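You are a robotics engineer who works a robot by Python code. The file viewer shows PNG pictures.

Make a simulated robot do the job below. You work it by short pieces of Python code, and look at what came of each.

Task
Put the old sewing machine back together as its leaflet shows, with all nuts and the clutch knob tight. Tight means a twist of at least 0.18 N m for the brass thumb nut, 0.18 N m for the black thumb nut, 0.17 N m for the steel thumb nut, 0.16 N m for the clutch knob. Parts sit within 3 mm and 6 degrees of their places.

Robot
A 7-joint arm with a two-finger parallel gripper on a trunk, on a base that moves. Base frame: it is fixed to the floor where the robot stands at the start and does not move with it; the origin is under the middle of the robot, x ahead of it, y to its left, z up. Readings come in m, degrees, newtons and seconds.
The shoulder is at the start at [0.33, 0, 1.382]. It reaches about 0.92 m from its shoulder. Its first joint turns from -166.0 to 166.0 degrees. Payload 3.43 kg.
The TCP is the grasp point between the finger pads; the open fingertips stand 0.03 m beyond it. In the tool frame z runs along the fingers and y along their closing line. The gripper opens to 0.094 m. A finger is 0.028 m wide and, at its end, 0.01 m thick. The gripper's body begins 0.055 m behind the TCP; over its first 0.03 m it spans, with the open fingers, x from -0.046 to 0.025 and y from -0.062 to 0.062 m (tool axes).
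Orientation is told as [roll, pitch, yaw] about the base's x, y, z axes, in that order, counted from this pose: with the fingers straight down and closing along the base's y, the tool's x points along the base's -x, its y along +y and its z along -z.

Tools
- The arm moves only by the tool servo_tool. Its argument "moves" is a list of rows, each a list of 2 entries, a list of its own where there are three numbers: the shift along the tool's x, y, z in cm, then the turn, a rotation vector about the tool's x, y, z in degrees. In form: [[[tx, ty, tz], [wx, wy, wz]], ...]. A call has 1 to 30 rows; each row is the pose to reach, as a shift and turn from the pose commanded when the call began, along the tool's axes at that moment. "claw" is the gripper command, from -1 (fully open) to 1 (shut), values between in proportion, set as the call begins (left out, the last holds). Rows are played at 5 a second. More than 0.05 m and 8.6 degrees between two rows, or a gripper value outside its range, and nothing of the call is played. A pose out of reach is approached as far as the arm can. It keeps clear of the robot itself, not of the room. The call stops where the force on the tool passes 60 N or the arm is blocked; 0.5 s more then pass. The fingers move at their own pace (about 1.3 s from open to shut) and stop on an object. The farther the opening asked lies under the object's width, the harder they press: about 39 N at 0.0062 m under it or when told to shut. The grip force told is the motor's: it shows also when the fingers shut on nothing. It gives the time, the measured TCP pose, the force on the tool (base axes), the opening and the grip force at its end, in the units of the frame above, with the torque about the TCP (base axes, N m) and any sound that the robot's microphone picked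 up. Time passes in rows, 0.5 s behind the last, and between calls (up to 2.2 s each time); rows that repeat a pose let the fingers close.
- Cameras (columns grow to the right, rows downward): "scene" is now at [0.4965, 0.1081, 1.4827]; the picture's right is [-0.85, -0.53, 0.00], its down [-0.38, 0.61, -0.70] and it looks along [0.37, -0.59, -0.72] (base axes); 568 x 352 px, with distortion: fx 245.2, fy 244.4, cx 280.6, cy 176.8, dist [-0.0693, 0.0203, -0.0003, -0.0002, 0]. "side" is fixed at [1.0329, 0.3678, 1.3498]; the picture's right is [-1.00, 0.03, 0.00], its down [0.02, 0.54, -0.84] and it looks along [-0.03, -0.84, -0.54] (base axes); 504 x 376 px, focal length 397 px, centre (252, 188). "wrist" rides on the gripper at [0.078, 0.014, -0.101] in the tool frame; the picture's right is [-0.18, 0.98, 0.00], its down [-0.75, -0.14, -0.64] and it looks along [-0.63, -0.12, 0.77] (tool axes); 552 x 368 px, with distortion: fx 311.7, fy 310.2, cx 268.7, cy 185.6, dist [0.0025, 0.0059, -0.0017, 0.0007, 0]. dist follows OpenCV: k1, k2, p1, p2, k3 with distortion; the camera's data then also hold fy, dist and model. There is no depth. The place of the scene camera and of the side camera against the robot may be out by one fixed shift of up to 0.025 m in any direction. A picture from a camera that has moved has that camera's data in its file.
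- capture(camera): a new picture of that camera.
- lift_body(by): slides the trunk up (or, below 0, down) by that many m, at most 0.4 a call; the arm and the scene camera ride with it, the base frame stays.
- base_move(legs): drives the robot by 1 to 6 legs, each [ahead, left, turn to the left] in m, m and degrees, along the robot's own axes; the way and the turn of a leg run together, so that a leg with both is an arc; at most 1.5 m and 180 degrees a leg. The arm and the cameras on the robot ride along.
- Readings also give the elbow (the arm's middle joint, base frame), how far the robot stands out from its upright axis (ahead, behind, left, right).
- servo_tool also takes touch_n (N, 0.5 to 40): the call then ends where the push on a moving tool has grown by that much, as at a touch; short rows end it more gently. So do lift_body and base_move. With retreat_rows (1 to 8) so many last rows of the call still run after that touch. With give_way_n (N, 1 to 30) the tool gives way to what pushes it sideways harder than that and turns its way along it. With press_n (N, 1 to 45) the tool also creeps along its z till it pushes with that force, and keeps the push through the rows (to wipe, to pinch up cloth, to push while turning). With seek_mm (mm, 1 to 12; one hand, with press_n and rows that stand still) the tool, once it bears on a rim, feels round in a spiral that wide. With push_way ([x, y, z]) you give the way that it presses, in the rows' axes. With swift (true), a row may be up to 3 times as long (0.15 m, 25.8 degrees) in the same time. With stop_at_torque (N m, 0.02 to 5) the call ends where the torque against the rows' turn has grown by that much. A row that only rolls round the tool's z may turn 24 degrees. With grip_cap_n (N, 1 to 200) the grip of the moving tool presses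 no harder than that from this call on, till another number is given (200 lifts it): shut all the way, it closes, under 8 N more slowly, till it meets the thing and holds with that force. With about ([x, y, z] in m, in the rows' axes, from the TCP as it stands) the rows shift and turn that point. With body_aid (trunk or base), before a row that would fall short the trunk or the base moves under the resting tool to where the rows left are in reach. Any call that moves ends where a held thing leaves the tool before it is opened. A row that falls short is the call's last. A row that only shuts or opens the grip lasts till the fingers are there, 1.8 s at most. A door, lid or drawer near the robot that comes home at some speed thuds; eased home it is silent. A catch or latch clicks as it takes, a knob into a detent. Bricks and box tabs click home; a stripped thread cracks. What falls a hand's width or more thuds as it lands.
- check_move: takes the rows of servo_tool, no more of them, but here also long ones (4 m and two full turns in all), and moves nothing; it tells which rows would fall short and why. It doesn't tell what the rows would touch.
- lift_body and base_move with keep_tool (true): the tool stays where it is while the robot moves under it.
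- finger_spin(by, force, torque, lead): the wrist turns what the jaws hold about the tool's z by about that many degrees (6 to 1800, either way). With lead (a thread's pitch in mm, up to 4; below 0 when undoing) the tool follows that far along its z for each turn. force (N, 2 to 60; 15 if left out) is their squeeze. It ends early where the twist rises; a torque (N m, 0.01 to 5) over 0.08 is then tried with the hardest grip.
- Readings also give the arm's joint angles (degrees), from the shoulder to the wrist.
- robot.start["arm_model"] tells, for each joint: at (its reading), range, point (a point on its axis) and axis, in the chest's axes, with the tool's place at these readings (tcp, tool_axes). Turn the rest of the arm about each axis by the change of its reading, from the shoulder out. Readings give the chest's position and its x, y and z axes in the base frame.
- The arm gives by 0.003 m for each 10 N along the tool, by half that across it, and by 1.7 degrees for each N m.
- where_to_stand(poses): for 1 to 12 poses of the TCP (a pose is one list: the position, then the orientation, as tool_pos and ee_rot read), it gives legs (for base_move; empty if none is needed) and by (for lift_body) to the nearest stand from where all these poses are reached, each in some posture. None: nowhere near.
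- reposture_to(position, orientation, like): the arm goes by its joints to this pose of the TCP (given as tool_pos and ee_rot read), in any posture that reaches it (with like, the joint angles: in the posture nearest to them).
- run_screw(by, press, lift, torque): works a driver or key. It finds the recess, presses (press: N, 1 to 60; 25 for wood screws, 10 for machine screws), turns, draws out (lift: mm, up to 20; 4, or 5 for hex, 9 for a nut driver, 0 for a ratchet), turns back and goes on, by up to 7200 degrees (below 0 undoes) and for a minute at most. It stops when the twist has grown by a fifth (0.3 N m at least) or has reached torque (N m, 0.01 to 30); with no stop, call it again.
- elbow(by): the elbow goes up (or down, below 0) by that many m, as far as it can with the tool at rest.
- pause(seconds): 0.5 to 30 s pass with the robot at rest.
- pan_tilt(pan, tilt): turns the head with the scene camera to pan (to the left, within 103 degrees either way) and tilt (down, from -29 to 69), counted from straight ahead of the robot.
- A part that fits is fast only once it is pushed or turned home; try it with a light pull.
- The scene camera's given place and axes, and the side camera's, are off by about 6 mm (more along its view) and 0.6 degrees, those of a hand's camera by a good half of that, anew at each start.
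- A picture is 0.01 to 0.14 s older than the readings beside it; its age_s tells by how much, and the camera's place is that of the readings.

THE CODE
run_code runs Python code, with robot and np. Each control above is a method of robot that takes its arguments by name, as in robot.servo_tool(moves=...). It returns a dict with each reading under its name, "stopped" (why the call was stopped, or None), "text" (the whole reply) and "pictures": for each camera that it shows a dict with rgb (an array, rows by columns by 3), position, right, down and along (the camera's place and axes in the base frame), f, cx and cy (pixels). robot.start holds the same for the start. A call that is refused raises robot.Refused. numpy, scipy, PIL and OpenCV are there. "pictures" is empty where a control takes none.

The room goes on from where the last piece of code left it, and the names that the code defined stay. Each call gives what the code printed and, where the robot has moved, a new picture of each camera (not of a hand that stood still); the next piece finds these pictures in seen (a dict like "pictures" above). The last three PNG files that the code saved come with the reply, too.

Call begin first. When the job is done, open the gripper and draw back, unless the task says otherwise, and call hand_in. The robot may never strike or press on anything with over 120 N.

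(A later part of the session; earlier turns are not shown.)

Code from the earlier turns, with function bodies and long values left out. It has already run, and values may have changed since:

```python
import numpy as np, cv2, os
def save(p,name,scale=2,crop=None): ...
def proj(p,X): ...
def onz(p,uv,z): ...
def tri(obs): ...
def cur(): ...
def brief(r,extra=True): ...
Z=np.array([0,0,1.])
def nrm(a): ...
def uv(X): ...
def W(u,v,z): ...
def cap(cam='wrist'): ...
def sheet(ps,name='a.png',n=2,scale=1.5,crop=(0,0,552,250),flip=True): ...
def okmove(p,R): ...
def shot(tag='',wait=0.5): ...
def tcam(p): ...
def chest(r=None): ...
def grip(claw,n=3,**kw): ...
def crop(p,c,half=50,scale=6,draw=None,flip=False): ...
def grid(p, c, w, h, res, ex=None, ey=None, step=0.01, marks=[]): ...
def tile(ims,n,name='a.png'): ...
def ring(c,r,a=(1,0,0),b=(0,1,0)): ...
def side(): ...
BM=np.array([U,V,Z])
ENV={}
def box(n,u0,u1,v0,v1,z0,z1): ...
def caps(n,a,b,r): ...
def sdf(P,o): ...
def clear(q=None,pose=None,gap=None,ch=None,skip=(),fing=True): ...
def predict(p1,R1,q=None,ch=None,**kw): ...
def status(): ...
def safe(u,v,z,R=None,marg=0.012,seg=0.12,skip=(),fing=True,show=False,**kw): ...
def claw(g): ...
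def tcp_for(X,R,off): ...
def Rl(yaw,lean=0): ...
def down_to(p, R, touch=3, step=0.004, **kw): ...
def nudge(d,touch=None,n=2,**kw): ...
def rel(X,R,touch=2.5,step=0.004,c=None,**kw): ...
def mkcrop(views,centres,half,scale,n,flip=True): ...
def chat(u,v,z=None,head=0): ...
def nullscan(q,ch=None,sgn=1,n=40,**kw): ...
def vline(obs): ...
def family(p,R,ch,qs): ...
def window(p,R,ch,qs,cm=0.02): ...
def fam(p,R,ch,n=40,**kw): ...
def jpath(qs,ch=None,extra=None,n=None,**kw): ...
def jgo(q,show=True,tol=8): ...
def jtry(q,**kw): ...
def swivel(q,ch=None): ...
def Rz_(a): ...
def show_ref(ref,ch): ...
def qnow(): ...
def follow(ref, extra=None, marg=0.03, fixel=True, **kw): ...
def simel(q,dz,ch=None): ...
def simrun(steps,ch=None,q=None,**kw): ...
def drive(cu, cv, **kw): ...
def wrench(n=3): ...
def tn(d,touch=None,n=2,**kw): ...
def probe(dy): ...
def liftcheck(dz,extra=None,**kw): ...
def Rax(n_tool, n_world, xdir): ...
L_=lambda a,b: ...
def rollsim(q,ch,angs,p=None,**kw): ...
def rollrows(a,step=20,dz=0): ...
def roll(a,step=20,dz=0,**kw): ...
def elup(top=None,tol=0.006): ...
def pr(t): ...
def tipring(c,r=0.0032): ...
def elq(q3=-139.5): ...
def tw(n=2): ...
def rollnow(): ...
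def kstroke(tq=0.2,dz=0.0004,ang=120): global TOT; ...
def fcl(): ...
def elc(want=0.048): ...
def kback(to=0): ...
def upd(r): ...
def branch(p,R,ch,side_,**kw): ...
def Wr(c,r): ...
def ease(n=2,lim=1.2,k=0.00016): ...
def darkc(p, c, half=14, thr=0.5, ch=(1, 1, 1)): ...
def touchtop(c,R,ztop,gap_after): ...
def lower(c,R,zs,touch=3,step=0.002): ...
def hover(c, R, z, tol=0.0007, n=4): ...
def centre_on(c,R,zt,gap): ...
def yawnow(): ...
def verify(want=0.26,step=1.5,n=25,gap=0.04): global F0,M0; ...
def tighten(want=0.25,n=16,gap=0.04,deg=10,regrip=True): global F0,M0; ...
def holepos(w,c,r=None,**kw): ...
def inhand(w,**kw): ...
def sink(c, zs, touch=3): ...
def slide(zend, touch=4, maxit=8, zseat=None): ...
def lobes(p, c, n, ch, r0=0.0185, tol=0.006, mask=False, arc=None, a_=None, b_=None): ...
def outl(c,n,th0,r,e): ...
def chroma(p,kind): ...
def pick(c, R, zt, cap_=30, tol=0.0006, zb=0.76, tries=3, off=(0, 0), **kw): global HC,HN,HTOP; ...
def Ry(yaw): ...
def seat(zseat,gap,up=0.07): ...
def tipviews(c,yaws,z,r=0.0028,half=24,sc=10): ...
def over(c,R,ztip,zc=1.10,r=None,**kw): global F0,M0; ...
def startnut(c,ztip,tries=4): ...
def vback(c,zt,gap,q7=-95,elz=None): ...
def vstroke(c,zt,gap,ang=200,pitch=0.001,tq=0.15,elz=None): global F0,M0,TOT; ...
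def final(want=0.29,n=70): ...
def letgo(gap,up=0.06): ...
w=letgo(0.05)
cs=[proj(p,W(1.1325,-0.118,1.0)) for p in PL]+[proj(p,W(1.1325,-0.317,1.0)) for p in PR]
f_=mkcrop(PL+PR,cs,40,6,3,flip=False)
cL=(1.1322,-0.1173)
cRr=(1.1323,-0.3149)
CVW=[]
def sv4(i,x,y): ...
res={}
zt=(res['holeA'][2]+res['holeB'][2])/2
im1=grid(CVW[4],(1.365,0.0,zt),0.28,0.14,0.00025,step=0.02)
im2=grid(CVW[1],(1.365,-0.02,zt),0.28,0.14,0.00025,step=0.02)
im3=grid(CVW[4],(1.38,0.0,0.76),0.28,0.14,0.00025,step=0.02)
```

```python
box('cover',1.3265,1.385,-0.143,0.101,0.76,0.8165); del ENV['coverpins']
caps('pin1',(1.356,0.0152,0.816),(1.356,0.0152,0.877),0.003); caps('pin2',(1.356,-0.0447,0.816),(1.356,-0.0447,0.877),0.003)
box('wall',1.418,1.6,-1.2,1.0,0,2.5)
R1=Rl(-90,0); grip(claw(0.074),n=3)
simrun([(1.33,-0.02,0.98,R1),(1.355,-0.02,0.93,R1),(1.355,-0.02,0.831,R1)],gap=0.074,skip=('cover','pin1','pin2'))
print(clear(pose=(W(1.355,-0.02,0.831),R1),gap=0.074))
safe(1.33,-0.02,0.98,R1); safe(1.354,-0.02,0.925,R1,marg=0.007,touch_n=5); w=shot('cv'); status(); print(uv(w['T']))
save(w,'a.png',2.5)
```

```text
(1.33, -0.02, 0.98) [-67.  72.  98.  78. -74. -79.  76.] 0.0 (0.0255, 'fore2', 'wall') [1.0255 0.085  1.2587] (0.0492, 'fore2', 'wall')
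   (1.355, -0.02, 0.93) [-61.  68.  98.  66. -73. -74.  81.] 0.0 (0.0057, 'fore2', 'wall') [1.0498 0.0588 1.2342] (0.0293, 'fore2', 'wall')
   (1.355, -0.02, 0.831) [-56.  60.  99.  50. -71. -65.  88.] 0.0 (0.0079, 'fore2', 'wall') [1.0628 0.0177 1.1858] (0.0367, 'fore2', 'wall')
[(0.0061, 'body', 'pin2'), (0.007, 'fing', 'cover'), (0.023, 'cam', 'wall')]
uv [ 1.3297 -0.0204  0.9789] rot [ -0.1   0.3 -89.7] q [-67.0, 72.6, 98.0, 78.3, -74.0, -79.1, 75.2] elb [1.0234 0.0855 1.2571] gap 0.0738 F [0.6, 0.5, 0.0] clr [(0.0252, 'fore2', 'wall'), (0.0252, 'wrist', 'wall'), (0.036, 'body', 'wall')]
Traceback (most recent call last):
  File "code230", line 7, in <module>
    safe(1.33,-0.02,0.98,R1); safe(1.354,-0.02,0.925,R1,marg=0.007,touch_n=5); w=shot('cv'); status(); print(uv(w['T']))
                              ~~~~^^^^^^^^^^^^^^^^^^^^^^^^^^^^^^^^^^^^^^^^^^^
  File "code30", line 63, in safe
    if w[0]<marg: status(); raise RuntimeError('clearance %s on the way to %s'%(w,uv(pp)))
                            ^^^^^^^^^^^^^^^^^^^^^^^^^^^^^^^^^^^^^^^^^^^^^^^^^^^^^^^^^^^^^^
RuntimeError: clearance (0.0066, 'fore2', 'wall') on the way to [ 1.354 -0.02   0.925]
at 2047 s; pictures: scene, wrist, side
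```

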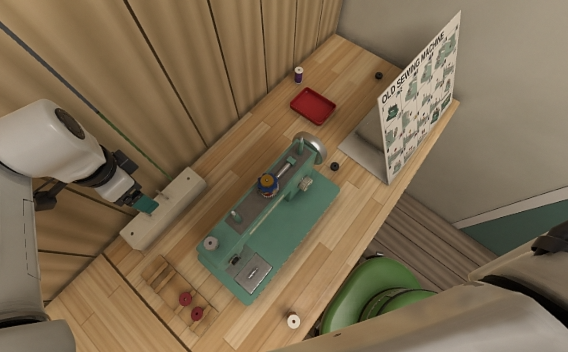

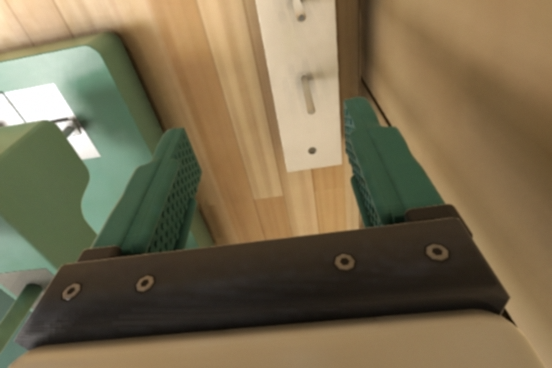

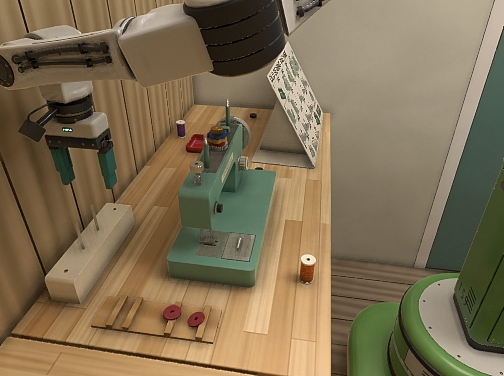

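```python
def scanall(p,R,ch,q0,**kw):
    q,e,w=predict(p,R,q0,ch,**kw); out=[]
    if e>5e-4: print('   no reach',e); return
    for sg in (-1,1):
        o=nullscan(q,ch,sg,n=10,**kw); out+=(o[::-1] if sg<0 else o)
    for qq,el,c in out[::2]: print('  ',np.round(qq),el,[x for x in c if x[1] in('fore1','fore2','wrist','elbow','upper','neck')][:3])
for st in [(0.85,-0.2226,1.373),(0.86,-0.30,1.33),(0.87,-0.28,1.30)]:
    print(st); scanall(W(1.355,-0.02,0.831),R1,chat(*st),qnow(),gap=0.074,skip=('cover','pin1','pin2'))
```

```text
(0.85, -0.2226, 1.373)
   [-54.  42.  59.  55. -36. -82.  99.] [ 1.0306 -0.0278  1.1117] [(0.016, 'wrist', 'wall'), (0.025, 'neck', 'wall'), (0.0261, 'fore2', 'wall')]
   [-55.  46.  67.  54. -42. -79.  96.] [ 1.0345 -0.015   1.1246] [(0.016, 'wrist', 'wall'), (0.023, 'fore2', 'wall'), (0.025, 'neck', 'wall')]
   [-56.  49.  75.  53. -49. -76.  94.] [ 1.0398 -0.0037  1.1386] [(0.016, 'wrist', 'wall'), (0.0202, 'fore2', 'wall'), (0.025, 'neck', 'wall')]
   [-56.  53.  83.  52. -56. -73.  91.] [1.0462 0.0058 1.1534] [(0.016, 'wrist', 'wall'), (0.0177, 'fore2', 'wall'), (0.025, 'neck', 'wall')]
   [-56.  57.  91.  51. -63. -69.  90.] [1.0538 0.0133 1.1688] [(0.0156, 'fore2', 'wall'), (0.0156, 'wrist', 'wall'), (0.025, 'neck', 'wall')]
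   [-55.  62. 102.  50. -74. -63.  88.] [1.0666 0.0207 1.1919] [(0.0133, 'fore2', 'wall'), (0.0133, 'wrist', 'wall'), (0.025, 'neck', 'wall')]
   [-53.  65. 110.  50. -82. -60.  87.] [1.0759 0.023  1.2071] [(0.0125, 'fore2', 'wall'), (0.0125, 'wrist', 'wall'), (0.025, 'neck', 'wall')]
   [-52.  69. 118.  50. -90. -56.  87.] [1.0855 0.0234 1.2217] [(0.0121, 'fore2', 'wall'), (0.0121, 'wrist', 'wall'), (0.025, 'neck', 'wall')]
   [-50.  72. 125.  50. -98. -52.  87.] [1.0953 0.022  1.2356] [(0.0124, 'fore2', 'wall'), (0.0124, 'wrist', 'wall'), (0.025, 'neck', 'wall')]
   [ -48.   74.  132.   50. -106.  -48.   88.] [1.1051 0.019  1.2486] [(0.0133, 'fore2', 'wall'), (0.0133, 'wrist', 'wall'), (0.025, 'neck', 'wall')]
(0.86, -0.3, 1.33)
   [-60.  47.  58.  55. -38. -85. 106.] [ 1.0306 -0.0702  1.0913] [(0.006, 'fore1', 'postS'), (0.016, 'wrist', 'wall'), (0.019, 'fore2', 'postS')]
   [-61.  50.  66.  53. -45. -83. 103.] [ 1.0322 -0.058   1.1048] [(0.016, 'wrist', 'wall'), (0.0206, 'fore1', 'postS'), (0.025, 'neck', 'wall')]
   [-62.  54.  74.  52. -52. -79. 101.] [ 1.0351 -0.0473  1.1193] [(0.016, 'wrist', 'wall'), (0.025, 'neck', 'wall'), (0.0285, 'fore2', 'wall')]
   [-62.  57.  82.  52. -59. -76.  99.] [ 1.0394 -0.0382  1.1346] [(0.016, 'wrist', 'wall'), (0.025, 'neck', 'wall'), (0.0264, 'fore2', 'wall')]
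   [-62.  61.  90.  51. -67. -72.  98.] [ 1.0448 -0.0308  1.1502] [(0.016, 'wrist', 'wall'), (0.0246, 'fore2', 'wall'), (0.025, 'neck', 'wall')]
   [-61.  66. 101.  50. -78. -67.  96.] [ 1.0549 -0.0233  1.1739] [(0.016, 'wrist', 'wall'), (0.0228, 'fore2', 'wall'), (0.025, 'neck', 'wall')]
   [-60.  70. 109.  50. -85. -63.  95.] [ 1.0626 -0.0206  1.1893] [(0.016, 'wrist', 'wall'), (0.0222, 'fore2', 'wall'), (0.025, 'neck', 'wall')]
   [-58.  73. 116.  50. -93. -59.  95.] [ 1.071  -0.0196  1.2043] [(0.016, 'wrist', 'wall'), (0.0221, 'fore2', 'wall'), (0.025, 'neck', 'wall')]
   [ -57.   76.  124.   50. -101.  -55.   96.] [ 1.0798 -0.0203  1.2185] [(0.016, 'wrist', 'wall'), (0.0226, 'fore2', 'wall'), (0.025, 'neck', 'wall')]
   [ -55.   78.  131.   51. -109.  -51.   97.] [ 1.0889 -0.0226  1.232 ] [(0.016, 'wrist', 'wall'), (0.0237, 'fore2', 'wall'), (0.025, 'neck', 'wall')]
(0.87, -0.28, 1.3)
   [-64.  46.  61.  65. -39. -91. 101.] [ 1.0237 -0.0433  1.0566] [(-0.0012, 'fore1', 'postS'), (0.0118, 'fore2', 'postS'), (0.016, 'wrist', 'wall')]
   [-65.  50.  69.  64. -46. -88.  98.] [ 1.025  -0.0286  1.0727] [(0.016, 'wrist', 'wall'), (0.0163, 'fore1', 'postS'), (0.025, 'neck', 'wall')]
   [-66.  54.  77.  63. -52. -84.  95.] [ 1.0279 -0.0153  1.0904] [(0.016, 'wrist', 'wall'), (0.022, 'fore2', 'wall'), (0.025, 'neck', 'wall')]
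   [-66.  58.  84.  62. -59. -80.  93.] [ 1.0325 -0.004   1.1094] [(0.016, 'wrist', 'wall'), (0.0193, 'fore2', 'wall'), (0.025, 'neck', 'wall')]
   [-66.  63.  92.  62. -66. -76.  91.] [1.0387 0.0052 1.1293] [(0.016, 'wrist', 'wall'), (0.0171, 'fore2', 'wall'), (0.025, 'neck', 'wall')]
   [-65.  69. 103.  61. -77. -69.  89.] [1.0506 0.0143 1.1596] [(0.0147, 'fore2', 'wall'), (0.0147, 'wrist', 'wall'), (0.025, 'neck', 'wall')]
   [-63.  73. 110.  61. -84. -65.  88.] [1.0601 0.0172 1.1796] [(0.0139, 'fore2', 'wall'), (0.0139, 'wrist', 'wall'), (0.025, 'neck', 'wall')]
   [-61.  77. 117.  61. -91. -60.  88.] [1.0704 0.0177 1.1989] [(0.0137, 'fore2', 'wall'), (0.0137, 'wrist', 'wall'), (0.025, 'neck', 'wall')]
   [-59.  80. 124.  61. -99. -56.  88.] [1.0813 0.0158 1.2171] [(0.0141, 'fore2', 'wall'), (0.0141, 'wrist', 'wall'), (0.025, 'neck', 'wall')]
   [ -57.   84.  131.   61. -106.  -51.   89.] [1.0924 0.0118 1.234 ] [(0.0152, 'fore2', 'wall'), (0.0152, 'wrist', 'wall'), (0.025, 'neck', 'wall')]
at 2047 s; pictures: none, as the robot has not moved
```

```python
safe(1.27,0.0,1.11,R1,marg=0.02); drive(0.86,-0.31); status()
simrun([(1.32,-0.02,1.0,R1),(1.354,-0.02,0.925,R1),(1.355,-0.02,0.831,R1)],gap=0.074,skip=('cover','pin1','pin2'))
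safe(1.32,-0.02,1.0,R1); safe(1.353,-0.02,0.925,R1,marg=0.009,touch_n=5); w=shot('cv'); status(); print(uv(w['T']))
def coverlines(uc,v0,v1,z=0.8165): return np.array([W(uc-0.0292,v0,z),W(uc-0.0292,v1,z),W(uc+0.0292,v1,z),W(uc+0.0292,v0,z),W(uc-0.0292,v0,z)])
tile([grid(w,(1.36,-0.04,0.8165),0.22,0.14,0.0002,step=0.01,marks=[ring((1.356,-0.1202,0.8165),0.0042),ring((1.356,-0.0447,0.8165),0.003),ring((1.356,0.0152,0.8165),0.003),[(1.3265,0.1,0.8165),(1.3265,-0.143,0.8165),(1.385,-0.143,0.8165),(1.385,0.1,0.8165)]])],1)
```

```text
drive None [0.4649, -0.4075, -10.8] [ 0.8604 -0.3082  1.371 ] (0.0747, 'fore2', 'wall')
uv [ 1.276  -0.0802  1.1092] rot [ -0.    0.3 -89.3] q [-78.5, 82.6, 91.2, 96.0, -82.3, -89.6, 71.7] elb [0.9724 0.0424 1.3188] gap 0.0738 F [-0.1, -0.2, 0.3] clr [(0.0767, 'fore2', 'wall'), (0.0767, 'wrist', 'wall'), (0.0897, 'body', 'wall')]
   (1.32, -0.02, 1.0) [-73.  75.  96.  74. -77. -80.  87.] 0.0 (0.046, 'body', 'wall') [0.9988 0.0226 1.2689] (0.0726, 'fore2', 'wall')
   (1.354, -0.02, 0.925) [-65.  69.  96.  58. -75. -74.  94.] 0.0 (0.012, 'body', 'wall') [ 1.0399 -0.0125  1.232 ] (0.0452, 'fore2', 'wall')
   (1.355, -0.02, 0.831) [-58.  61.  96.  40. -74. -65. 103.] 0.0 (0.011, 'body', 'wall') [ 1.063  -0.0556  1.1864] (0.052, 'fore2', 'wall')
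uv [ 1.3534 -0.021   0.924 ] rot [  0.3   0.  -90.2] q [-65.3, 68.6, 96.2, 58.7, -74.3, -73.7, 93.4] elb [ 1.0383 -0.0068  1.2286] gap 0.0738 F [0.1, -0.2, -0.1] clr [(0.0127, 'fing', 'wall'), (0.0128, 'body', 'wall'), (0.0172, 'wrist', 'wall')]
[ 1.3535 -0.0211  0.9242]
at 2057 s; pictures: scene, wrist, side, a.png
```

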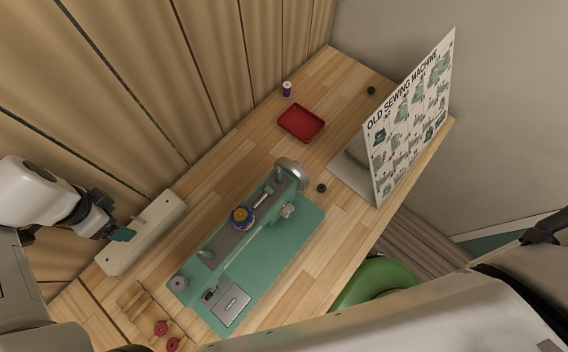

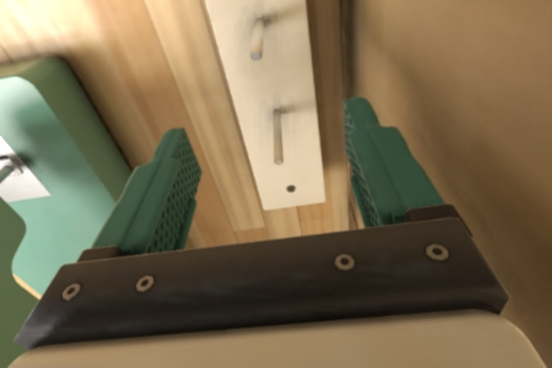

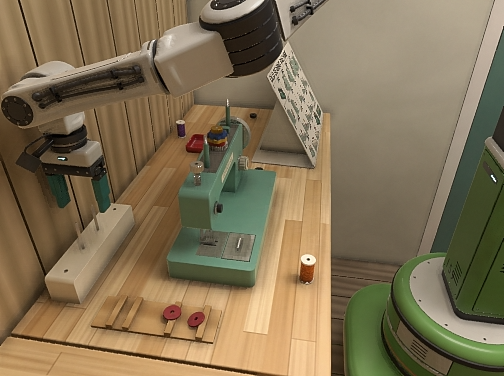

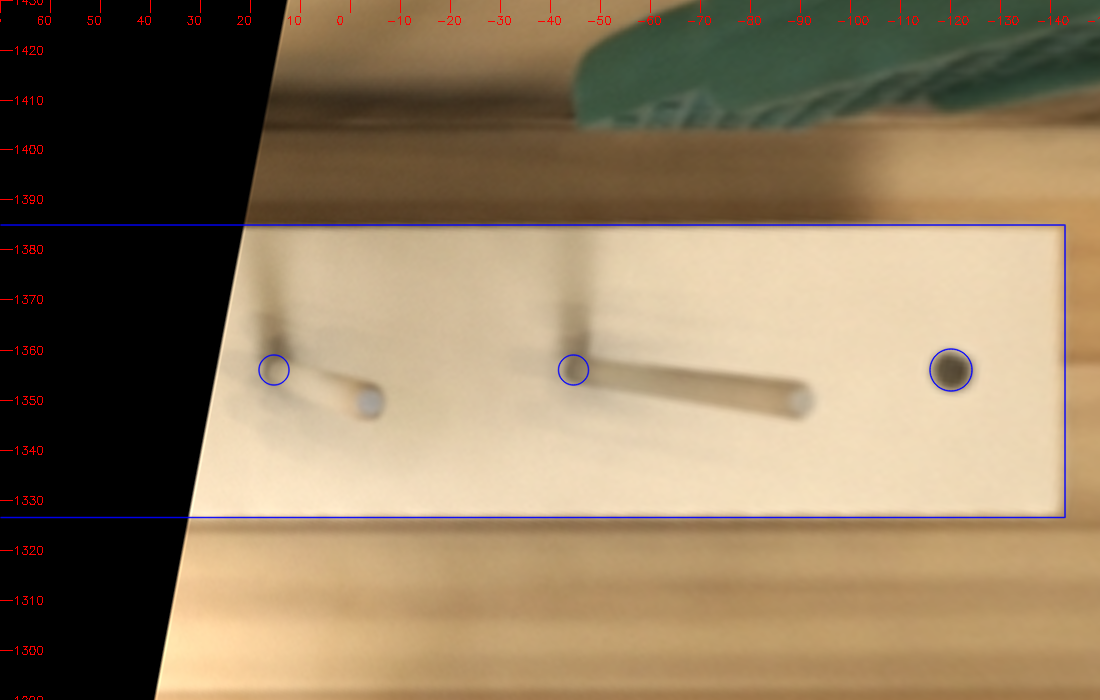

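```python
r=down_to(W(1.3553,-0.021,0.86),R1,touch=3); w=shot('cv'); print(r['stopped'],uv(w['T']))
r=down_to(W(1.3556,-0.021,0.8305),R1,touch=3,step=0.003); w=shot('cv'); print(r['stopped'],uv(w['T'])); status(); w_pre=w
CM=[Wr((1.356,-0.0447,0.8165),0.003),Wr((1.356,0.0152,0.8165),0.003),Wr((1.356,-0.0447,0.88),0.003),Wr((1.356,0.0152,0.88),0.003),np.array([W(1.3265,v,0.8165) for v in np.linspace(0.04,-0.143,20)]),np.array([W(1.385,v,0.8165) for v in np.linspace(0.04,-0.143,20)])]
tile([crop(w,(276,130),130,4,[(m,(0,0,255)) for m in CM])],1)
```

```text
None [ 1.3546 -0.0199  0.8602]
None [ 1.3563 -0.0209  0.8302]
uv [ 1.3559 -0.0224  0.8306] rot [ -0.1  -0.2 -90.1] q [-57.5, 60.7, 95.6, 39.9, -74.3, -64.7, 102.9] elb [ 1.0646 -0.056   1.186 ] gap 0.0738 F [0.3, 0.6, 0.1] clr [(0.006, 'body', 'pin2'), (0.0075, 'fing', 'cover'), (0.0151, 'wrist', 'wall')]
at 2064 s; pictures: scene, wrist, side, a.png
```

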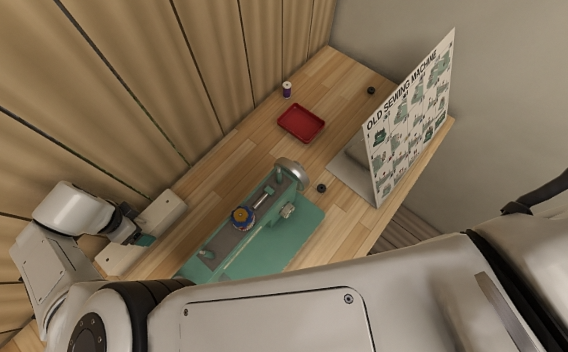

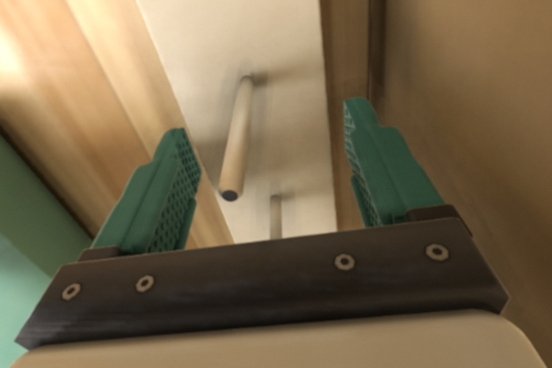

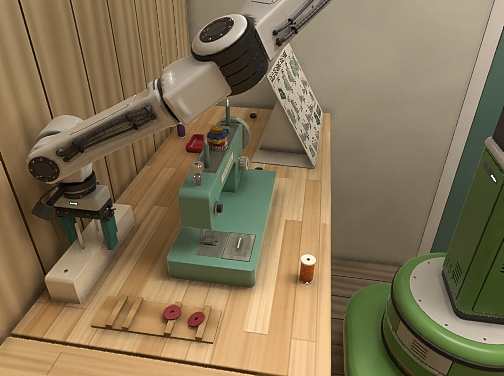

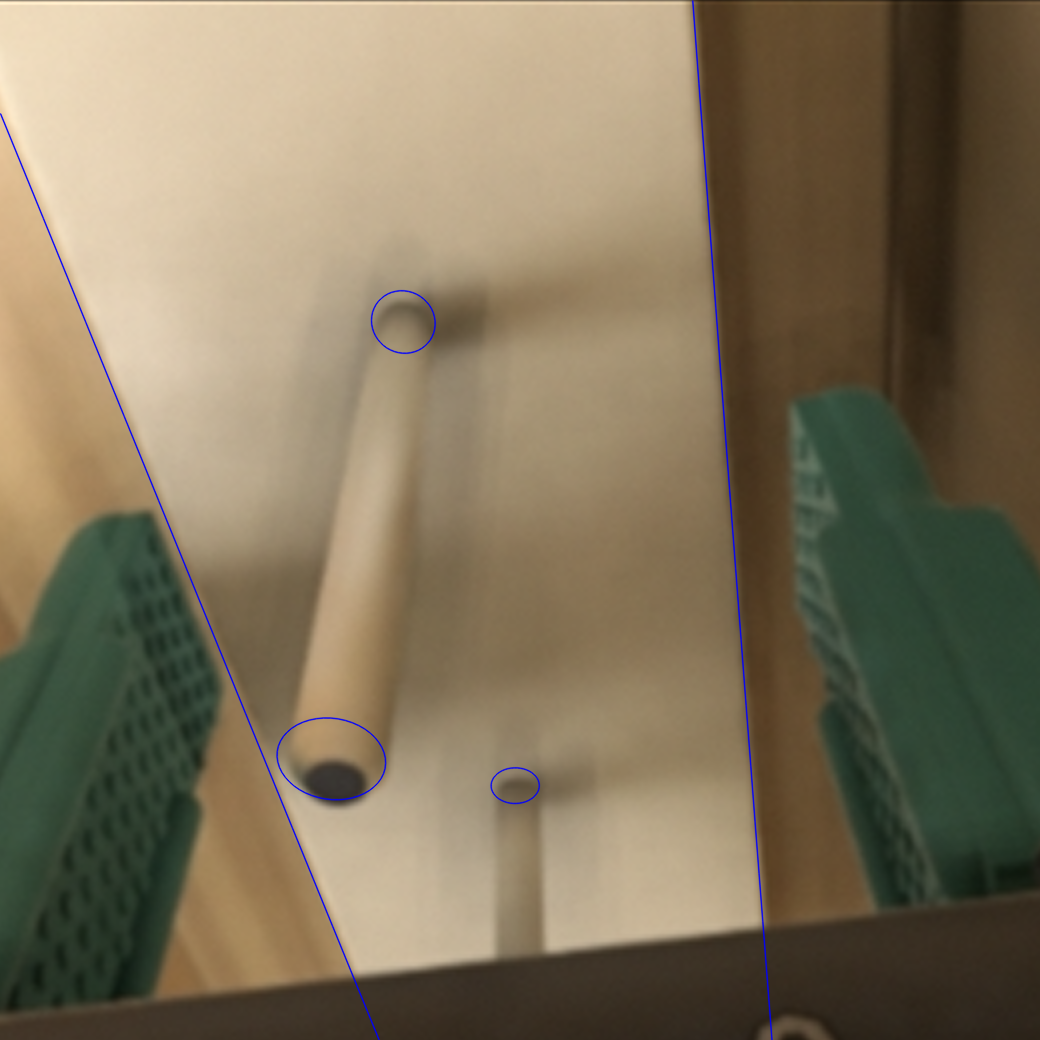

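```python
F0,M0=wrench(2)
r=grip(1,n=7,grip_cap_n=200); brief(r); wg=shot('cvg'); print(uv(wg['T']),tw(1))
def tip_px(p,q0=(229,195),half=12):
    x0,y0=q0[0]-half,q0[1]-half; im=cv2.resize(p['rgb'][y0:y0+2*half+1,x0:x0+2*half+1].astype(float).sum(2),None,fx=6,fy=6,interpolation=cv2.INTER_CUBIC)
    lo=np.percentile(im,3); hi=np.percentile(im,60); m=(im<lo+(hi-lo)*0.45).astype(np.uint8); k,lab,st,ce=cv2.connectedComponentsWithStats(m); n=im.shape[0]
    j=1+np.argmin([np.hypot(*(c_-n/2))+(1e3 if st[i+1,4]<400 else 0) for i,c_ in enumerate(ce[1:])]); return np.round(np.array([x0,y0])+(ce[j]+0.5)/6-0.5,2)
print(tip_px(w_pre),tip_px(wg))
nudge((-0.002,0,0.02),n=6); wl=shot('cvl'); print(tip_px(wl),tw(3)); status()
toT=lambda X:(np.atleast_2d(X)-wg['T'])@wg['R']
CMt=[toT(m) for m in CM]
tile([crop(tcam(p),(276,130),130,3,[(m,(0,0,255)) for m in CMt]) for p in (wg,wl)],2)
```

```text
t 2067.2 pos [1.3263, -0.2821, 0.8301] rot [-0.2, -0.2, -101.2] F [-0.1, -0.4, 0.6] M [-0.06, 0.01, 0.01] gap 0.0577 grip 38.0 stop None
   q [-57.5, 60.6, 95.5, 39.8, -74.2, -64.7, 103.0] elbow [1.0341, -0.2592, 1.186]
   | mean force: [-0.4, -0.23, -0.07]
   | joints allow a turn about the tool's z of: [70.0, -280.0]
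[ 1.3562 -0.0209  0.8297] (array([-0.4, -0. ,  0. ]), 0.03, array([-0.01, -0.03, -0.03]))
[229.37 195.12] [230.08 196.27]
[230.19 196.27] (array([ 0. ,  0.1, -3.4]), 0.02, array([ 0.02, -0.01, -0.02]))
uv [ 1.3555 -0.0208  0.8508] rot [ -0.2  -0.2 -90. ] q [-60.0, 62.3, 95.9, 45.3, -73.5, -67.1, 100.2] elb [ 1.055  -0.0402  1.193 ] gap 0.0577 F [0.3, 0.2, -3.9] clr [(0.0042, 'fing', 'cover'), (0.0101, 'body', 'wall'), (0.0166, 'wrist', 'wall')]
at 2072 s; pictures: scene, wrist, side, a.png
```

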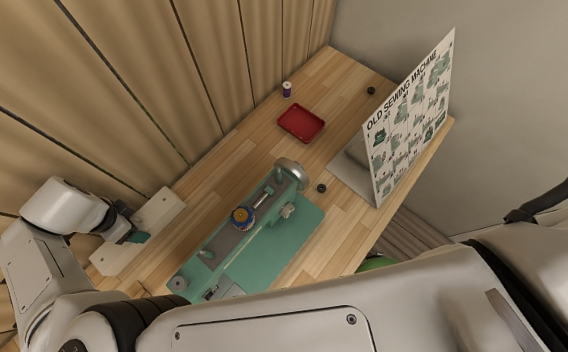

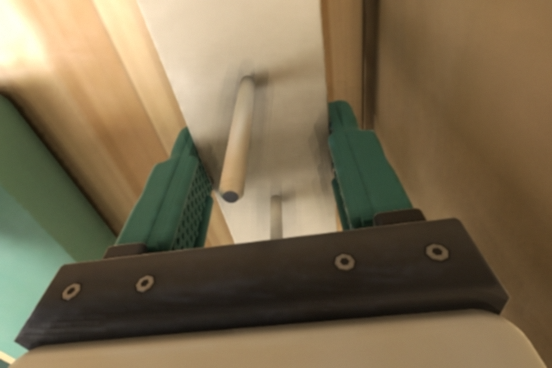

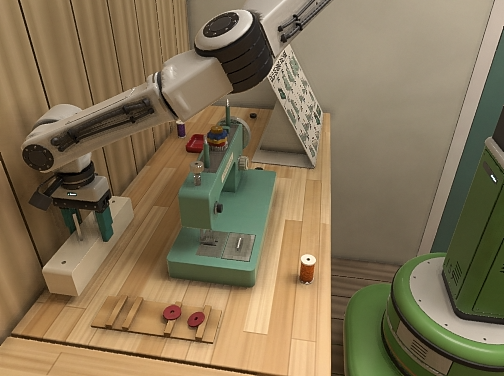

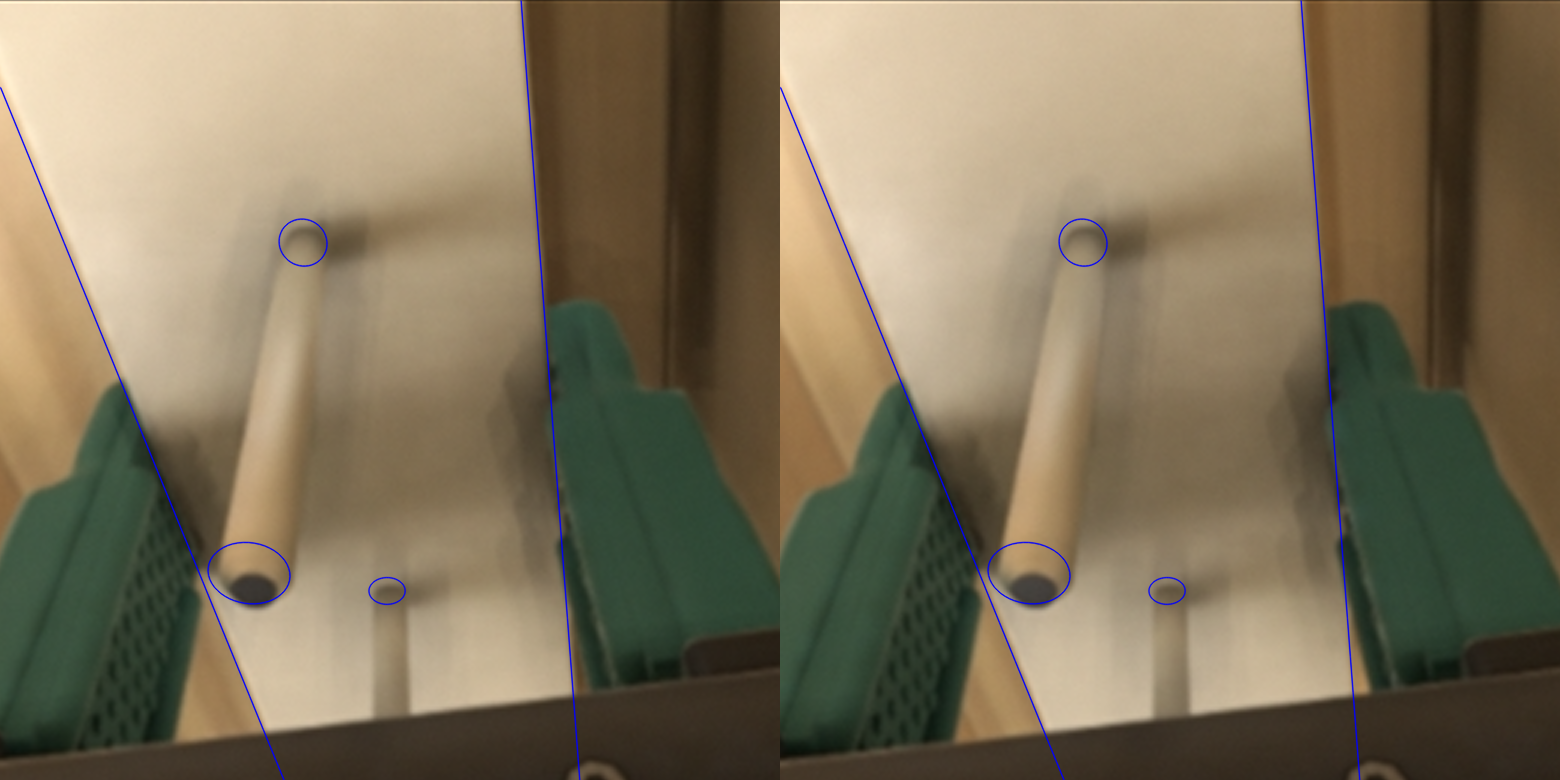

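```python
HA=toT(W(1.3557,0.0781,0.8165))[0]; HB_=toT(W(1.3561,-0.1202,0.8165))[0]; HN=wg['R'].T@Z; HC=(HA+HB_)/2-HN*0.0565; print(HA,HB_,HC,HN)
del ENV['cover'],ENV['pin1'],ENV['pin2']
CB=np.array([HC+np.array([a,b,-c]) for a in np.linspace(-0.123,0.123,26) for b in (-0.03,0,0.03) for c in (0,0.0565)])
def heldclear(T=None,R=None,skip=()):
    if T is None: T,R=cur()
    Pb=(T+CB@R.T)@BM.T; return min((round(float(sdf(Pb,o).min()),4),k) for k,o in ENV.items() if k not in skip)
safe(1.29,-0.021,0.88,marg=0.008); print(heldclear())
safe(1.28,-0.03,1.13); print(heldclear())
for yaw in (-60,-30,0,30,60,90): print(yaw,heldclear(W(1.22,-0.15,1.135),Rl(yaw,0)))
simrun([(1.22,-0.15,1.135,Rl(-90,0)),(1.22,-0.15,1.135,Rl(0,0)),(1.22,-0.15,1.135,Rl(90,0)),(1.1322,-0.216,1.11,Rl(90,0)),(1.1322,-0.216,1.02,Rl(90,0))],fing=False)
safe(1.22,-0.15,1.135,Rl(-90,0),ang=4); safe(1.22,-0.15,1.135,Rl(0,0),ang=4); safe(1.22,-0.15,1.135,Rl(90,0),ang=4); w=shot('cv'); print(tip_px(w)); status()
```

```text
[ 0.0991 -0.0007  0.0127] [-0.0992  0.0002  0.0137] [ 0.0003 -0.0001  0.0697] [-0.0053 -0.0033 -1.    ]
(0.0239, 'rack')
(0.1076, 'wall')
-60 (0.0533, 'postL')
-30 (0.0473, 'postL')
0 (0.0455, 'postL')
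30 (0.0607, 'postL')
60 (0.0681, 'postC')
90 (0.0714, 'postL')
   (1.22, -0.15, 1.135) [-80.  80.  87. 113. -82. -97.  58.] 0.0 (0.0875, 'fore2', 'wall') [0.9575 0.0473 1.3055] (0.1376, 'fore2', 'wall')
   (1.22, -0.15, 1.135) [ -80.   75.   83.  114.  -79. -103.  -31.] 0.0001 (0.1167, 'fore2', 'wall') [0.9581 0.0404 1.275 ] (0.1385, 'fore2', 'wall')
   (1.22, -0.15, 1.135) [ -79.   68.   76.  114.  -74. -111. -119.] 0.0001 (0.1178, 'fore2', 'wall') [0.9613 0.0259 1.2336] (0.1402, 'fore2', 'wall')
   (1.1322, -0.216, 1.11) [ -84.   61.   83.  133.  -72. -114. -133.] 0.0 (0.1383, 'fore2', 'wall') [0.9298 0.0148 1.1925] (0.1853, 'fore1', 'postL')
   (1.1322, -0.216, 1.02) [ -91.   56.   98.  129.  -59. -106. -126.] 0.0 (0.076, 'body', 'postC') [ 0.8893 -0.002   1.1548] (0.1356, 'fore2', 'postL')
[229.76 196.79]
uv [ 1.2182 -0.1496  1.1363] rot [-0.2  0.1 90.3] q [-80.8, 78.3, 85.3, 113.8, -81.2, -98.6, -121.8] elb [0.9549 0.0472 1.2969] gap 0.0577 F [-0.3, -0.9, -4.0] clr [(0.0992, 'fing', 'postL'), (0.1189, 'fore2', 'wall'), (0.1189, 'wrist', 'wall')]
at 2089 s; pictures: scene, wrist, side
```

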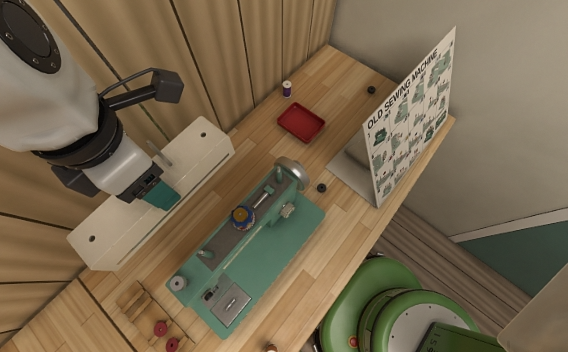

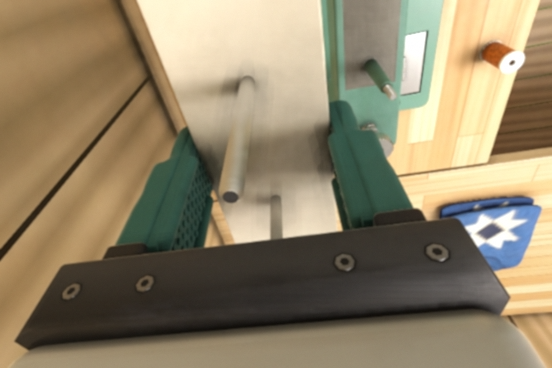

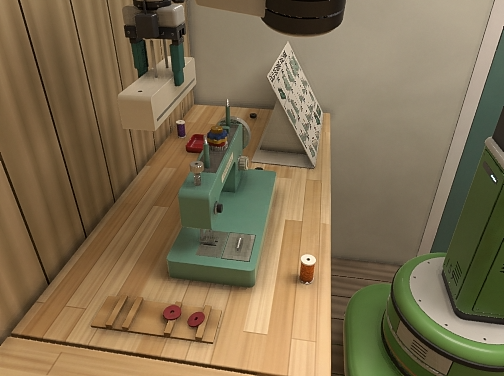

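```python
R2=Rl(90,0); TV=[]
for (u_,v_,z_,c_) in [(1.205,-0.16,1.115,cL),(1.205,-0.35,1.115,cRr),(1.05,-0.35,1.135,cRr),(1.045,-0.16,1.115,cL)]:
    hc=min(heldclear(cur()[0]+(W(u_,v_,z_)-cur()[0])*t,R2) for t in np.linspace(0,1,10)); print(hc)
    if hc[0]<0.015: continue
    safe(u_,v_,z_,R2); TV.append((shot('tv'),c_))
cs=[proj(p,W(*c,1.02)) for p,c in TV]
tile([crop(p,q,24,10,[(Wr((*c,1.02),0.0023),(0,0,255)),(Wr((*c,1.002),0.0055),(0,0,255))]) for (p,c),q in zip(TV,cs)],2); f_=mkcrop([p for p,c in TV],cs,24,10,2,flip=False); status()
```

```text
(0.0471, 'postL')
(0.047, 'postR')
(0.0298, 'postR')
NO [ 1.05  -0.35   1.135] would fall short: row 2 (row 2: joint 4, 6, 7 at its end (1 is at the shoulder); short by 0.031 m and 0.0 degrees; the last pose is in reach with the trunk moved by -0.15 m; with body_aid the robot looks for a place from which the rows are in reach)
Traceback (most recent call last):
  File "code236", line 5, in <module>
    safe(u_,v_,z_,R2); TV.append((shot('tv'),c_))
    ~~~~^^^^^^^^^^^^^
  File "code30", line 58, in safe
    if not okmove(p1,R1): raise RuntimeError('reach')
                          ^^^^^^^^^^^^^^^^^^^^^^^^^^^
RuntimeError: reach
at 2093 s; pictures: scene, wrist, side
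```

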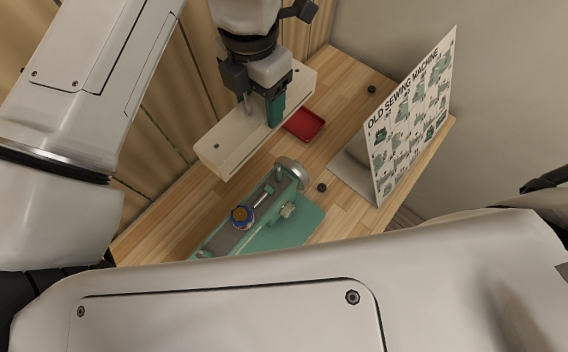

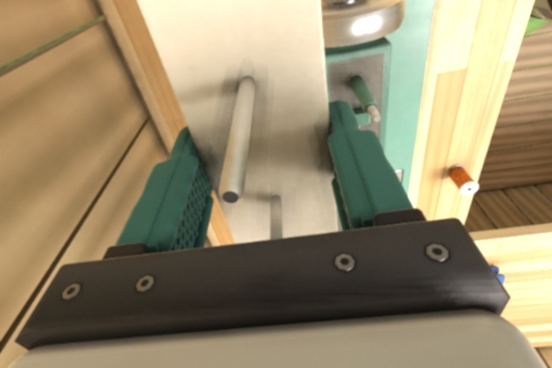

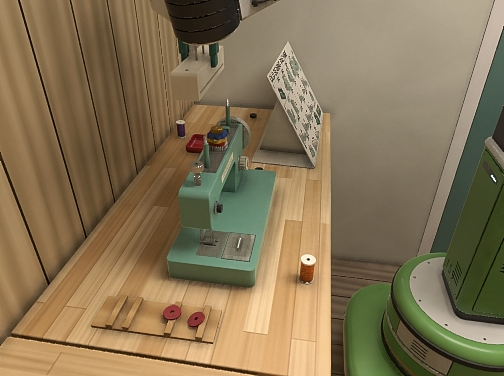

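```python
safe(1.24,-0.22,1.135,R2); print(heldclear()); drive(0.74,-0.31); status(); print(heldclear())
TV=[]
for (u_,v_,z_,c_) in [(1.205,-0.15,1.115,cL),(1.205,-0.34,1.115,cRr),(1.055,-0.33,1.135,cRr),(1.05,-0.13,1.125,cL)]:
    hc=min(heldclear(cur()[0]+(W(u_,v_,z_)-cur()[0])*t,R2) for t in np.linspace(0,1,10)); print(hc)
    if hc[0]<0.015 or not okmove(W(u_,v_,z_),R2): continue
    safe(u_,v_,z_,R2); TV.append((shot('tv'),c_))
cs=[proj(p,W(*c,1.02)) for p,c in TV]
tile([crop(p,q,24,10,[(Wr((*c,1.02),0.0023),(0,0,255)),(Wr((*c,1.002),0.0055),(0,0,255))]) for (p,c),q in zip(TV,cs)],2); f_=mkcrop([p for p,c in TV],cs,24,10,2,flip=False); status()
```

```text
(0.0873, 'postL')
drive None [0.3458, -0.389, -10.9] [ 0.745  -0.3116  1.3669] (0.0879, 'fore2', 'wall')
uv [ 1.123  -0.2229  1.1367] rot [ 0.1  0.1 90.2] q [-70.2, 78.6, 85.2, 114.3, -81.5, -99.0, -133.0] elb [0.903  0.0197 1.2988] gap 0.0577 F [1.0, 0.1, -3.4] clr [(0.1092, 'fing', 'postC'), (0.184, 'body', 'postR'), (0.2041, 'fore2', 'wall')]
(0.0477, 'postL')
(0.0355, 'postL')
(0.047, 'postR')
(0.0314, 'postR')
(0.0536, 'leaflet')
uv [ 1.0471 -0.1329  1.1253] rot [-0.2  0.1 90.2] q [-90.8, 80.7, 89.9, 121.0, -82.2, -94.7, -120.0] elb [0.779  0.057  1.3082] gap 0.0577 F [-0.7, -0.2, -3.8] clr [(0.0876, 'fing', 'postL'), (0.1638, 'body', 'postL'), (0.209, 'neck', 'postL')]
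at 2105 s; pictures: scene, wrist, side, a.png
```

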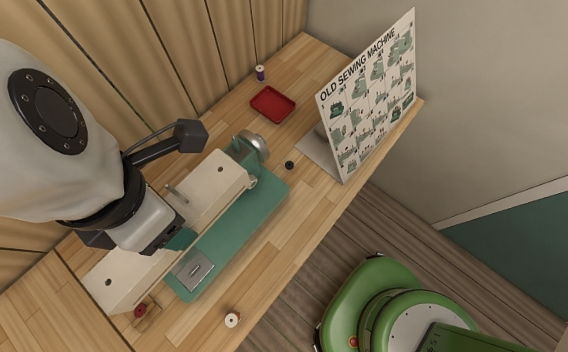

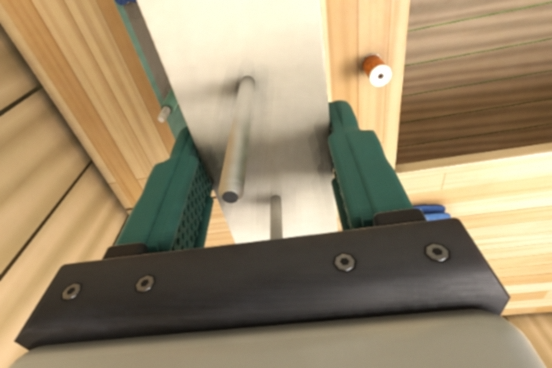

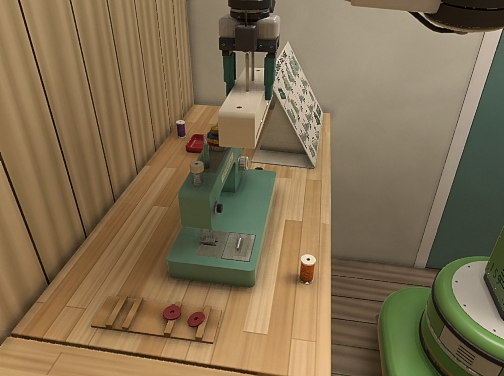

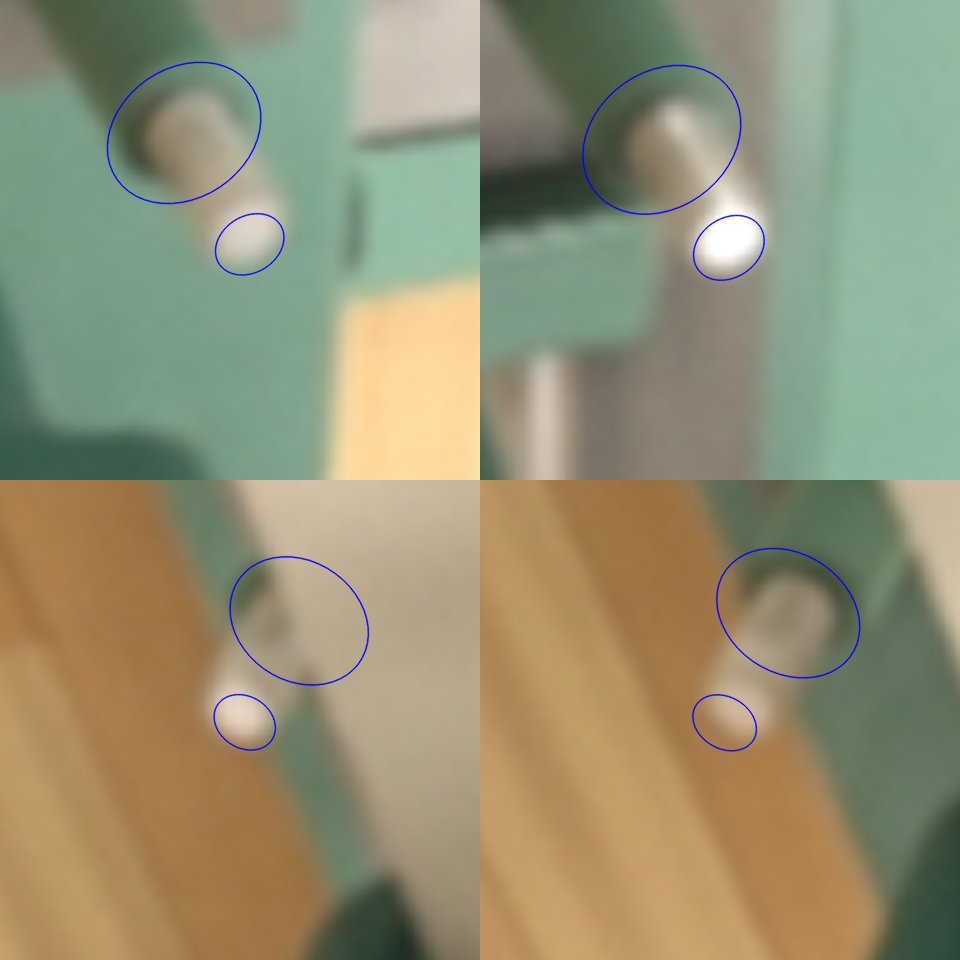

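```python
XL,e=tri([f_(0,247,236),f_(3,733,714)]); XR,e2=tri([f_(1,728,241),f_(2,241,717)]); print(uv(XL),uv(XR),e,e2)
pL=np.mean([uv(onz(*f_(0,247,236),1.0195)),uv(onz(*f_(3,733,714),1.0195))],0); pR=np.mean([uv(onz(*f_(1,728,241),1.0195)),uv(onz(*f_(2,241,717),1.0195))],0); print(pL,pR)
mid=(pL+pR)/2; d_=nrm(W(pR[0]-pL[0],pR[1]-pL[1],0))
# tool orientation: HN up, hole B -> hole A along left post -> right post
a=nrm(HN); b=nrm((HA-HB_)-a*((HA-HB_)@a)); RC=np.array([Z,d_,np.cross(Z,d_)]).T@np.array([a,b,np.cross(a,b)]); print(np.round(BM@RC,4))
def holes(w): return uv(w['T']+w['R']@HB_),uv(w['T']+w['R']@HA)
def herr(w):
    a,b=holes(w); return np.round((a-pL)[:2]*1000,1),np.round((b-pR)[:2]*1000,1),round(a[2],4),round(b[2],4)
P=uv(tcp_for(W(mid[0],mid[1],1.05),RC,HC)); safe(1.10,-0.19,1.13,RC); safe(*P,RC); w=shot('cv'); print(herr(w),tip_px(w)); F0,M0=wrench(3)
r=rel(W(mid[0],mid[1],1.026),RC,touch=3); w=shot('cv'); print(r['stopped'],herr(w)); status()
```

```text
[ 1.132  -0.1172  1.0186] [ 1.1324 -0.3154  1.0201] [0.0287 0.0267] [0.0354 0.031 ]
[ 1.1319 -0.1176  1.0195] [ 1.1324 -0.3151  1.0195]
[[-0.0018 -1.      0.0033]
 [-1.      0.0018  0.0053]
 [-0.0053 -0.0033 -1.    ]]
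(array([ 2.5, -0.1]), array([ 2.4, -0.9]), np.float64(1.1052), np.float64(1.1045)) [229.23 196.97]
None (array([-0.1,  0.9]), array([-0.4,  0.1]), np.float64(1.0829), np.float64(1.0836))
uv [ 1.1321 -0.2168  1.097 ] rot [-0.5 -0.1 89.8] q [-70.9, 77.6, 91.3, 111.8, -77.6, -93.0, -130.4] elb [0.898  0.0188 1.2909] gap 0.0577 F [0.5, 0.4, -3.3] clr [(0.0728, 'fing', 'postC'), (0.1468, 'body', 'postL'), (0.1669, 'cam', 'postR')]
at 2111 s; pictures: scene, wrist, side
```

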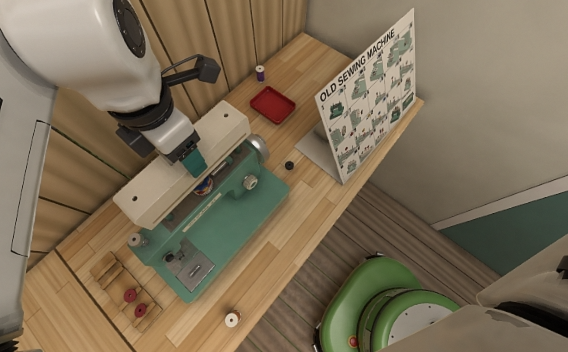

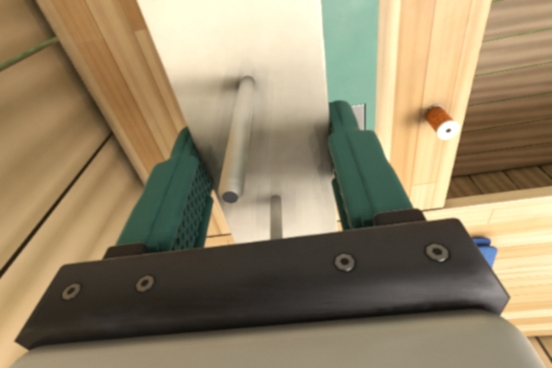

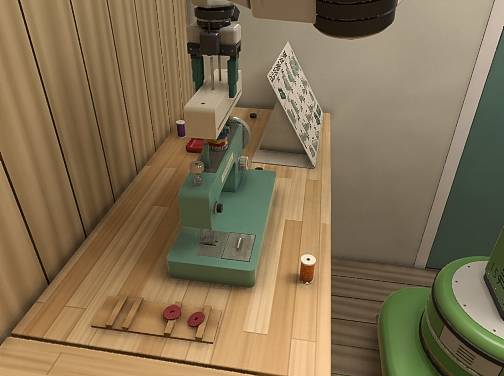

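```python
cM=tuple(mid[:2])
for z in (0.995,0.973):
    r,w=sink(cM,[z],touch=3); print(herr(w))
    if r['stopped']: break
if not r['stopped']:
    r,w=sink(cM,[0.961],touch=3); print(herr(w),tip_px(w))
s=side(); sc_=cap('scene')
tile([crop(s,proj(s,W(*cL,1.02)),25,12),crop(sc_,proj(sc_,W(*cL,1.02)),25,12),crop(sc_,proj(sc_,W(*cRr,1.02)),25,12)],3)
```

```text
[ 1.1317 -0.2172  0.9938] False (array([0.1, 0. , 0.1]), -0.007, array([-0.04, -0.  ,  0.01]))
(array([-0.5, -0.2]), array([-0.8, -1. ]), np.float64(1.0498), np.float64(1.0507))
   [ 1.132  -0.2167  0.9728] False (array([-0.6,  0.1,  0.2]), -0.017, array([-0.01,  0.02,  0.02]))
(array([-0.2,  0.3]), array([-0.6, -0.5]), np.float64(1.029), np.float64(1.0296))
   [ 1.132  -0.2158  0.9616] False (array([-0.1,  0.2, -0.2]), 0.003, array([-0.03,  0.  , -0.  ]))
(array([-0.2,  1.1]), array([-0.7,  0.3]), np.float64(1.0179), np.float64(1.0184)) [227.06 195.95]
at 2122 s; pictures: scene, wrist, side, a.png
```

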